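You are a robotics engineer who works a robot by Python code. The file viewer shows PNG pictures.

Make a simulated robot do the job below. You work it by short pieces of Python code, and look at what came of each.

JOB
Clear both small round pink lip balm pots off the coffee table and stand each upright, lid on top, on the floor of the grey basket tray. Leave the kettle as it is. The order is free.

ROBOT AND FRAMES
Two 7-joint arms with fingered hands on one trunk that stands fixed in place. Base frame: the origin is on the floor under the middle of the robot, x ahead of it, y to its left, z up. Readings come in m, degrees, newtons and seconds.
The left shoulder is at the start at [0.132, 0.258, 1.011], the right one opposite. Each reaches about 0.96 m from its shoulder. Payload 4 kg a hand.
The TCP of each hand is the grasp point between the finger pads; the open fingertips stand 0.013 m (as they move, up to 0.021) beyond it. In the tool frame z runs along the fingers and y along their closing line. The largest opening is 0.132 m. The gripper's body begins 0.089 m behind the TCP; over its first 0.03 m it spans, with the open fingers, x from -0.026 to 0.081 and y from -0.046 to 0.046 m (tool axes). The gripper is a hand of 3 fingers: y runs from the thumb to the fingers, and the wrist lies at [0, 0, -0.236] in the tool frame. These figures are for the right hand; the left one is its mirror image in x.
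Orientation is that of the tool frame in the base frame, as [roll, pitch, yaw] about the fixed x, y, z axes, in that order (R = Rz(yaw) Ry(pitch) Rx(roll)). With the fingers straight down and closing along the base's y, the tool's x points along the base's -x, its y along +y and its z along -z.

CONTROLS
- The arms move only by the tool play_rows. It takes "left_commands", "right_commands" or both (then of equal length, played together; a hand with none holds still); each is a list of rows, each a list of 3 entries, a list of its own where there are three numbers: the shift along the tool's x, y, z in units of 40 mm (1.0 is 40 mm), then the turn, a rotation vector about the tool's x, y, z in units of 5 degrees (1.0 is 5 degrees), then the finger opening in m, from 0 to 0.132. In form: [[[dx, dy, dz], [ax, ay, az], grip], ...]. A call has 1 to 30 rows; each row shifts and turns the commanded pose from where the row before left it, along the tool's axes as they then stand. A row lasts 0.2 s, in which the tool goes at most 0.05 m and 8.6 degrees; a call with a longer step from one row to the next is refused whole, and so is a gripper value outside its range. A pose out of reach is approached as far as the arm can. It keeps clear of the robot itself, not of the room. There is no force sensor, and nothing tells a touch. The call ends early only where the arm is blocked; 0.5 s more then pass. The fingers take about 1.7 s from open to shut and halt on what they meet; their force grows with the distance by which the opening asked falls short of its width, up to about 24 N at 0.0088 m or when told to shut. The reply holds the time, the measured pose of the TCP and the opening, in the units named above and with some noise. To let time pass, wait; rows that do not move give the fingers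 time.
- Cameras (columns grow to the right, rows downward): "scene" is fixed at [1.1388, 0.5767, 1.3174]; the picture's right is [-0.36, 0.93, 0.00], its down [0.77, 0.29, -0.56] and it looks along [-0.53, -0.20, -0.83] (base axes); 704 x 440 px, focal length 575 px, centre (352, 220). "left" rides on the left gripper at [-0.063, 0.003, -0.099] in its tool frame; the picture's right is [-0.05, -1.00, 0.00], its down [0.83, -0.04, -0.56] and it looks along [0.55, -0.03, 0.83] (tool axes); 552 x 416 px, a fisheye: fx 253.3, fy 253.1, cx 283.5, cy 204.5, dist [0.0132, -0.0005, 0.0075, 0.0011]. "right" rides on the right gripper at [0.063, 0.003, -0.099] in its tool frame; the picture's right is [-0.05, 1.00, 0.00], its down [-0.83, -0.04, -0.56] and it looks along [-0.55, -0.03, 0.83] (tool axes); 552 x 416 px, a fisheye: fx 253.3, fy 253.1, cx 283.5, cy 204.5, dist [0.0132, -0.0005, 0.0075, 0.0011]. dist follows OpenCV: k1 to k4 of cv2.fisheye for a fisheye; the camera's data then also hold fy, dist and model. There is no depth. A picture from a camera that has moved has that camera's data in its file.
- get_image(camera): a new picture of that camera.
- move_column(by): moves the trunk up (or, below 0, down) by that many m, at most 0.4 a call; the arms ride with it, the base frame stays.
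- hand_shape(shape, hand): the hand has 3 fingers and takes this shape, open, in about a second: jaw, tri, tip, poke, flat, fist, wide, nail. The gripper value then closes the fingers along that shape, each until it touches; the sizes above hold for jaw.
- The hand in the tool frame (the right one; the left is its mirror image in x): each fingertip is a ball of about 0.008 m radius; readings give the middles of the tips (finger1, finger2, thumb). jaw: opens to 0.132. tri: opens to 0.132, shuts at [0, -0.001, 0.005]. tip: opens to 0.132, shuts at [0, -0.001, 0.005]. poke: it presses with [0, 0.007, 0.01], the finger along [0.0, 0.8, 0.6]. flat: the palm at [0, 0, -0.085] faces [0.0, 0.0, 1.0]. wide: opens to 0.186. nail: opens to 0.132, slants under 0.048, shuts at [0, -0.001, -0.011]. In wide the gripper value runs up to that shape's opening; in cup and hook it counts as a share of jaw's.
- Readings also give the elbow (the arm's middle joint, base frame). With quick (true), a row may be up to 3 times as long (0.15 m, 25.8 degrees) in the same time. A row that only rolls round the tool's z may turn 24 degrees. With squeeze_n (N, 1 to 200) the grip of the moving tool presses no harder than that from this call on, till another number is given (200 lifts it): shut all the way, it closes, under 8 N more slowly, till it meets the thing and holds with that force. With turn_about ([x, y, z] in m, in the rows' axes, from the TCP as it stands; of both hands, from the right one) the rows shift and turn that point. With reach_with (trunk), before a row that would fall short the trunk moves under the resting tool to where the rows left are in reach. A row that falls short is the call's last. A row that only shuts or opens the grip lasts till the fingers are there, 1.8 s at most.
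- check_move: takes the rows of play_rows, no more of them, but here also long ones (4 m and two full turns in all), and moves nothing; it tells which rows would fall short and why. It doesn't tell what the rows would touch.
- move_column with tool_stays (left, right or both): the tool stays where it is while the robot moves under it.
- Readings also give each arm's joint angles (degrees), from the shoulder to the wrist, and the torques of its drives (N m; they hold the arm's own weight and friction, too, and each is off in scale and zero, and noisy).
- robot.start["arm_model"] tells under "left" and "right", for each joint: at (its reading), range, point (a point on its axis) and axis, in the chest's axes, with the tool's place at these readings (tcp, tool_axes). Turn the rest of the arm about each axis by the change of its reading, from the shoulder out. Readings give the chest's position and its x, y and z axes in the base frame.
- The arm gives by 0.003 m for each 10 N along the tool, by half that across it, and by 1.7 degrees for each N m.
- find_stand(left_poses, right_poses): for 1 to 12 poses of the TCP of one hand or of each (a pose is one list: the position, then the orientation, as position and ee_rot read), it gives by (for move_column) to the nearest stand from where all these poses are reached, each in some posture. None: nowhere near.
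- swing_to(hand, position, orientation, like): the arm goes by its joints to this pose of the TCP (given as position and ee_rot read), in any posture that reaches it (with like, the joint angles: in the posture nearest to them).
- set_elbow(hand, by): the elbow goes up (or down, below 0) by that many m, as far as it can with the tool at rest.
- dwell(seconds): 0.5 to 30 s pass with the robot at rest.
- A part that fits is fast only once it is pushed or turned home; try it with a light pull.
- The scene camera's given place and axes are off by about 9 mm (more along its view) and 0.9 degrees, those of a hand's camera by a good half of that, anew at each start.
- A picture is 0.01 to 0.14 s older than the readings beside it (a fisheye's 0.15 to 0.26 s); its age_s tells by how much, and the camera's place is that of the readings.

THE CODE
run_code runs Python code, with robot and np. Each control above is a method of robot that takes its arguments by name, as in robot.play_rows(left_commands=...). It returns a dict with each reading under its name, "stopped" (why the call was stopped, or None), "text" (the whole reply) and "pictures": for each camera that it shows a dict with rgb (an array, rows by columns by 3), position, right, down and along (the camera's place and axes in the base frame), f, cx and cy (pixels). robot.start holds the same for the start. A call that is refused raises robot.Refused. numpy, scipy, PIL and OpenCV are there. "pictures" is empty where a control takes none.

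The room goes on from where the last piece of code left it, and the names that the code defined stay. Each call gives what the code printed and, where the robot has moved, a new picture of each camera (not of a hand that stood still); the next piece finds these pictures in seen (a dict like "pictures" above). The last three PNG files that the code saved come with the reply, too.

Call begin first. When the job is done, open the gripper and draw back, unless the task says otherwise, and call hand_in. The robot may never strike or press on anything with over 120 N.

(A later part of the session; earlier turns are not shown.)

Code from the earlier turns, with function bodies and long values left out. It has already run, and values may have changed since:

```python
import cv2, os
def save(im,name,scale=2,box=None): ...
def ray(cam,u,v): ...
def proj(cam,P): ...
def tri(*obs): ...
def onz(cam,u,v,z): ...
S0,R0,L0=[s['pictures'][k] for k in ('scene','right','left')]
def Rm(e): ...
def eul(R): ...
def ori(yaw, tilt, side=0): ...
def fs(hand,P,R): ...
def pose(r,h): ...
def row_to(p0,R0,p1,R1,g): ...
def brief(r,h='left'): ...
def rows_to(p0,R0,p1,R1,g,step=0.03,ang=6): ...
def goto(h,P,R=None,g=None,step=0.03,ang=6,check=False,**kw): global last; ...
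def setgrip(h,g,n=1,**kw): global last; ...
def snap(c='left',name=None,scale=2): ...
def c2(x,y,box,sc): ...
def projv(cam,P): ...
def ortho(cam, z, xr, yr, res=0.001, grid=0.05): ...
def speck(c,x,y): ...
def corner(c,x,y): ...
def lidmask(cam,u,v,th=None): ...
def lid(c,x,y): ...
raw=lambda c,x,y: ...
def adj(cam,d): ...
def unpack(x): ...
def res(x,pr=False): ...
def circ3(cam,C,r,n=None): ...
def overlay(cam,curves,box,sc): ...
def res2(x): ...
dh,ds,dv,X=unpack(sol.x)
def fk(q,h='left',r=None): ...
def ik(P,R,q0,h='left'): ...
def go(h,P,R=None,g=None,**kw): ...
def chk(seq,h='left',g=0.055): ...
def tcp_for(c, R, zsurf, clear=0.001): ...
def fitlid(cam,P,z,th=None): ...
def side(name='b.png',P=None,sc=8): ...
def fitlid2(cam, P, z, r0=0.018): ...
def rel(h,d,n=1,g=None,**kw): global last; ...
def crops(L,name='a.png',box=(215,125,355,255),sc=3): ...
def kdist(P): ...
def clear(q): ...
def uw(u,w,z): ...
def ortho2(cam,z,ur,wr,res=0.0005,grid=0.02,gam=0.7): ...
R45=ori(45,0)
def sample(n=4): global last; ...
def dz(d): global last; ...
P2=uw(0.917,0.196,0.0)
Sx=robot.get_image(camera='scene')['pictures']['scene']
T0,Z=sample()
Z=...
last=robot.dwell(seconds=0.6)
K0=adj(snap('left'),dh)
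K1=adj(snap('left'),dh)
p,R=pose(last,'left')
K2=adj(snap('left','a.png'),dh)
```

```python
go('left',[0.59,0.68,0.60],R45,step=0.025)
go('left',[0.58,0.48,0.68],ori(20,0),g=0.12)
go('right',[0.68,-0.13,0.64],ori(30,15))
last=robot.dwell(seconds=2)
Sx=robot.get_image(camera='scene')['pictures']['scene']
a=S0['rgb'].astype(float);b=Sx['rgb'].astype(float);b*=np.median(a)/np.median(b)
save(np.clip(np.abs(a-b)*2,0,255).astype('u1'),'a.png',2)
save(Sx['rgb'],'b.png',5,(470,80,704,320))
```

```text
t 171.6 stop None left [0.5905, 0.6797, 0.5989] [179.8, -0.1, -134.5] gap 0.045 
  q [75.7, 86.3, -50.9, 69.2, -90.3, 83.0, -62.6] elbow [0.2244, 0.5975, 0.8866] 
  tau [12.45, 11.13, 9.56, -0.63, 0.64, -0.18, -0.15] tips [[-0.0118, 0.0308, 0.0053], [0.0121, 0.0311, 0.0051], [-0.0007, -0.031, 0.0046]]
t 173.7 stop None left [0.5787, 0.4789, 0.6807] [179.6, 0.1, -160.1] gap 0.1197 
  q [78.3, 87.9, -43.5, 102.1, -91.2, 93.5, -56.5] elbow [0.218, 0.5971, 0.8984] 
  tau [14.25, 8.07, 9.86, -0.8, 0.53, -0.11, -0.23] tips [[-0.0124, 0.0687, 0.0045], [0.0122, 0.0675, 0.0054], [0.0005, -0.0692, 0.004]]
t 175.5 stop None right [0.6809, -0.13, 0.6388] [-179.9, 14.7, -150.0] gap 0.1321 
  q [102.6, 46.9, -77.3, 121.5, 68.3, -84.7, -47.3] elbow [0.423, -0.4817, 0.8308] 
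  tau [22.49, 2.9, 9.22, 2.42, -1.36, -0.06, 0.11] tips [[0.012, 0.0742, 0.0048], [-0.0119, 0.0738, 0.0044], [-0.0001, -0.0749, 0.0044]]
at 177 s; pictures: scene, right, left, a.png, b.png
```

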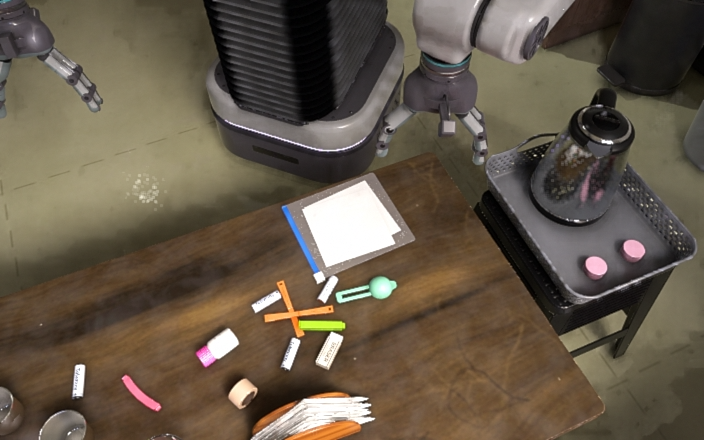

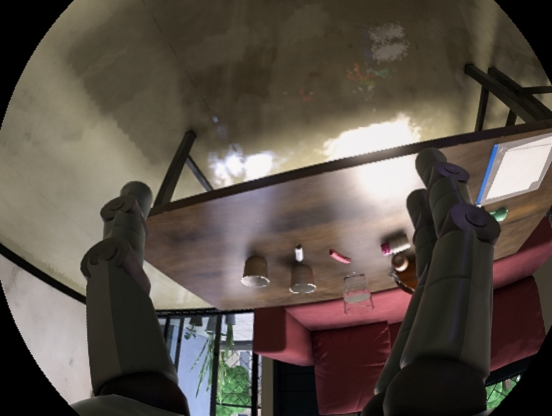

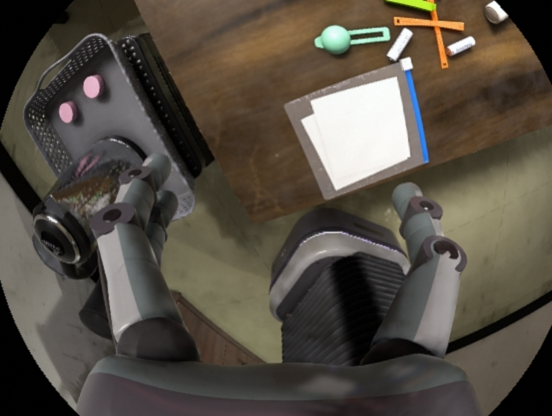

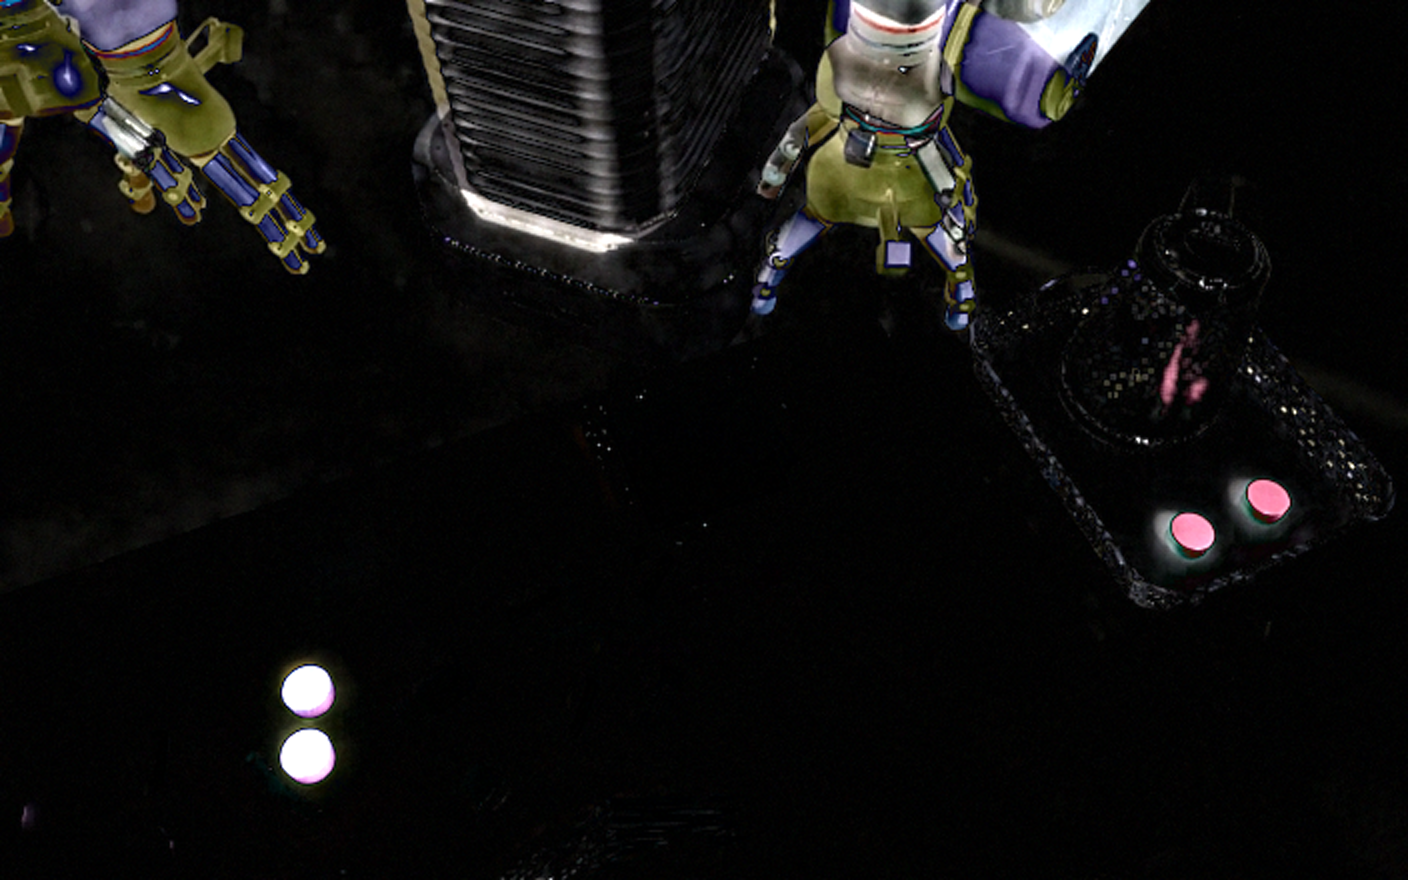

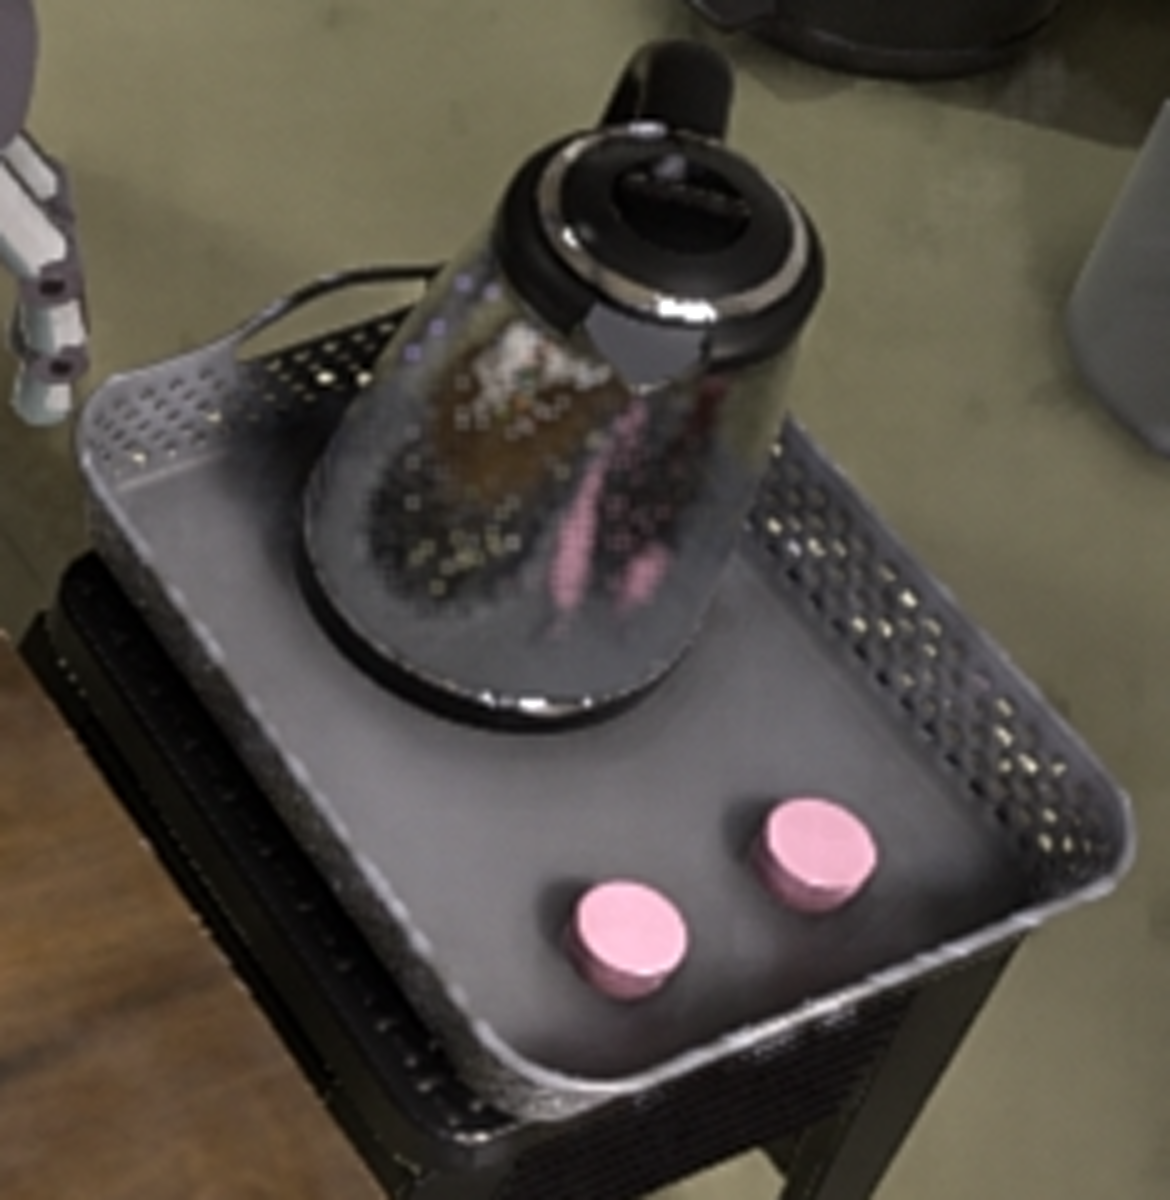

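```python
for nm,(x0,y0,x1,y1) in dict(kettle=(570,100,640,150),trayL=(480,145,530,215),trayR=(655,200,700,270),table=(240,270,400,380)).items():
    A_=cv2.cvtColor(S0['rgb'],cv2.COLOR_RGB2GRAY)[y0:y1,x0:x1].astype('f4');B_=cv2.cvtColor(Sx['rgb'],cv2.COLOR_RGB2GRAY)[y0:y1,x0:x1].astype('f4')
    cc,M=cv2.findTransformECC(A_,B_,np.eye(2,3,dtype='f4'),cv2.MOTION_TRANSLATION,(3,100,1e-6),None,3)
    print(nm,M[:,2].round(2),'px ~',(np.linalg.norm(M[:,2])*1.1/575*1000).round(2),'mm')
```

```text
kettle [ 0.33 -0.12] px ~ 0.66 mm
trayL [0.55 0.54] px ~ 1.47 mm
trayR [ 0.17 -0.15] px ~ 0.42 mm
table [-0. -0.] px ~ 0.0 mm
at 177 s; pictures: none, as the robot has not moved
```

Request:
hand_in()

```text
Handed in.
```

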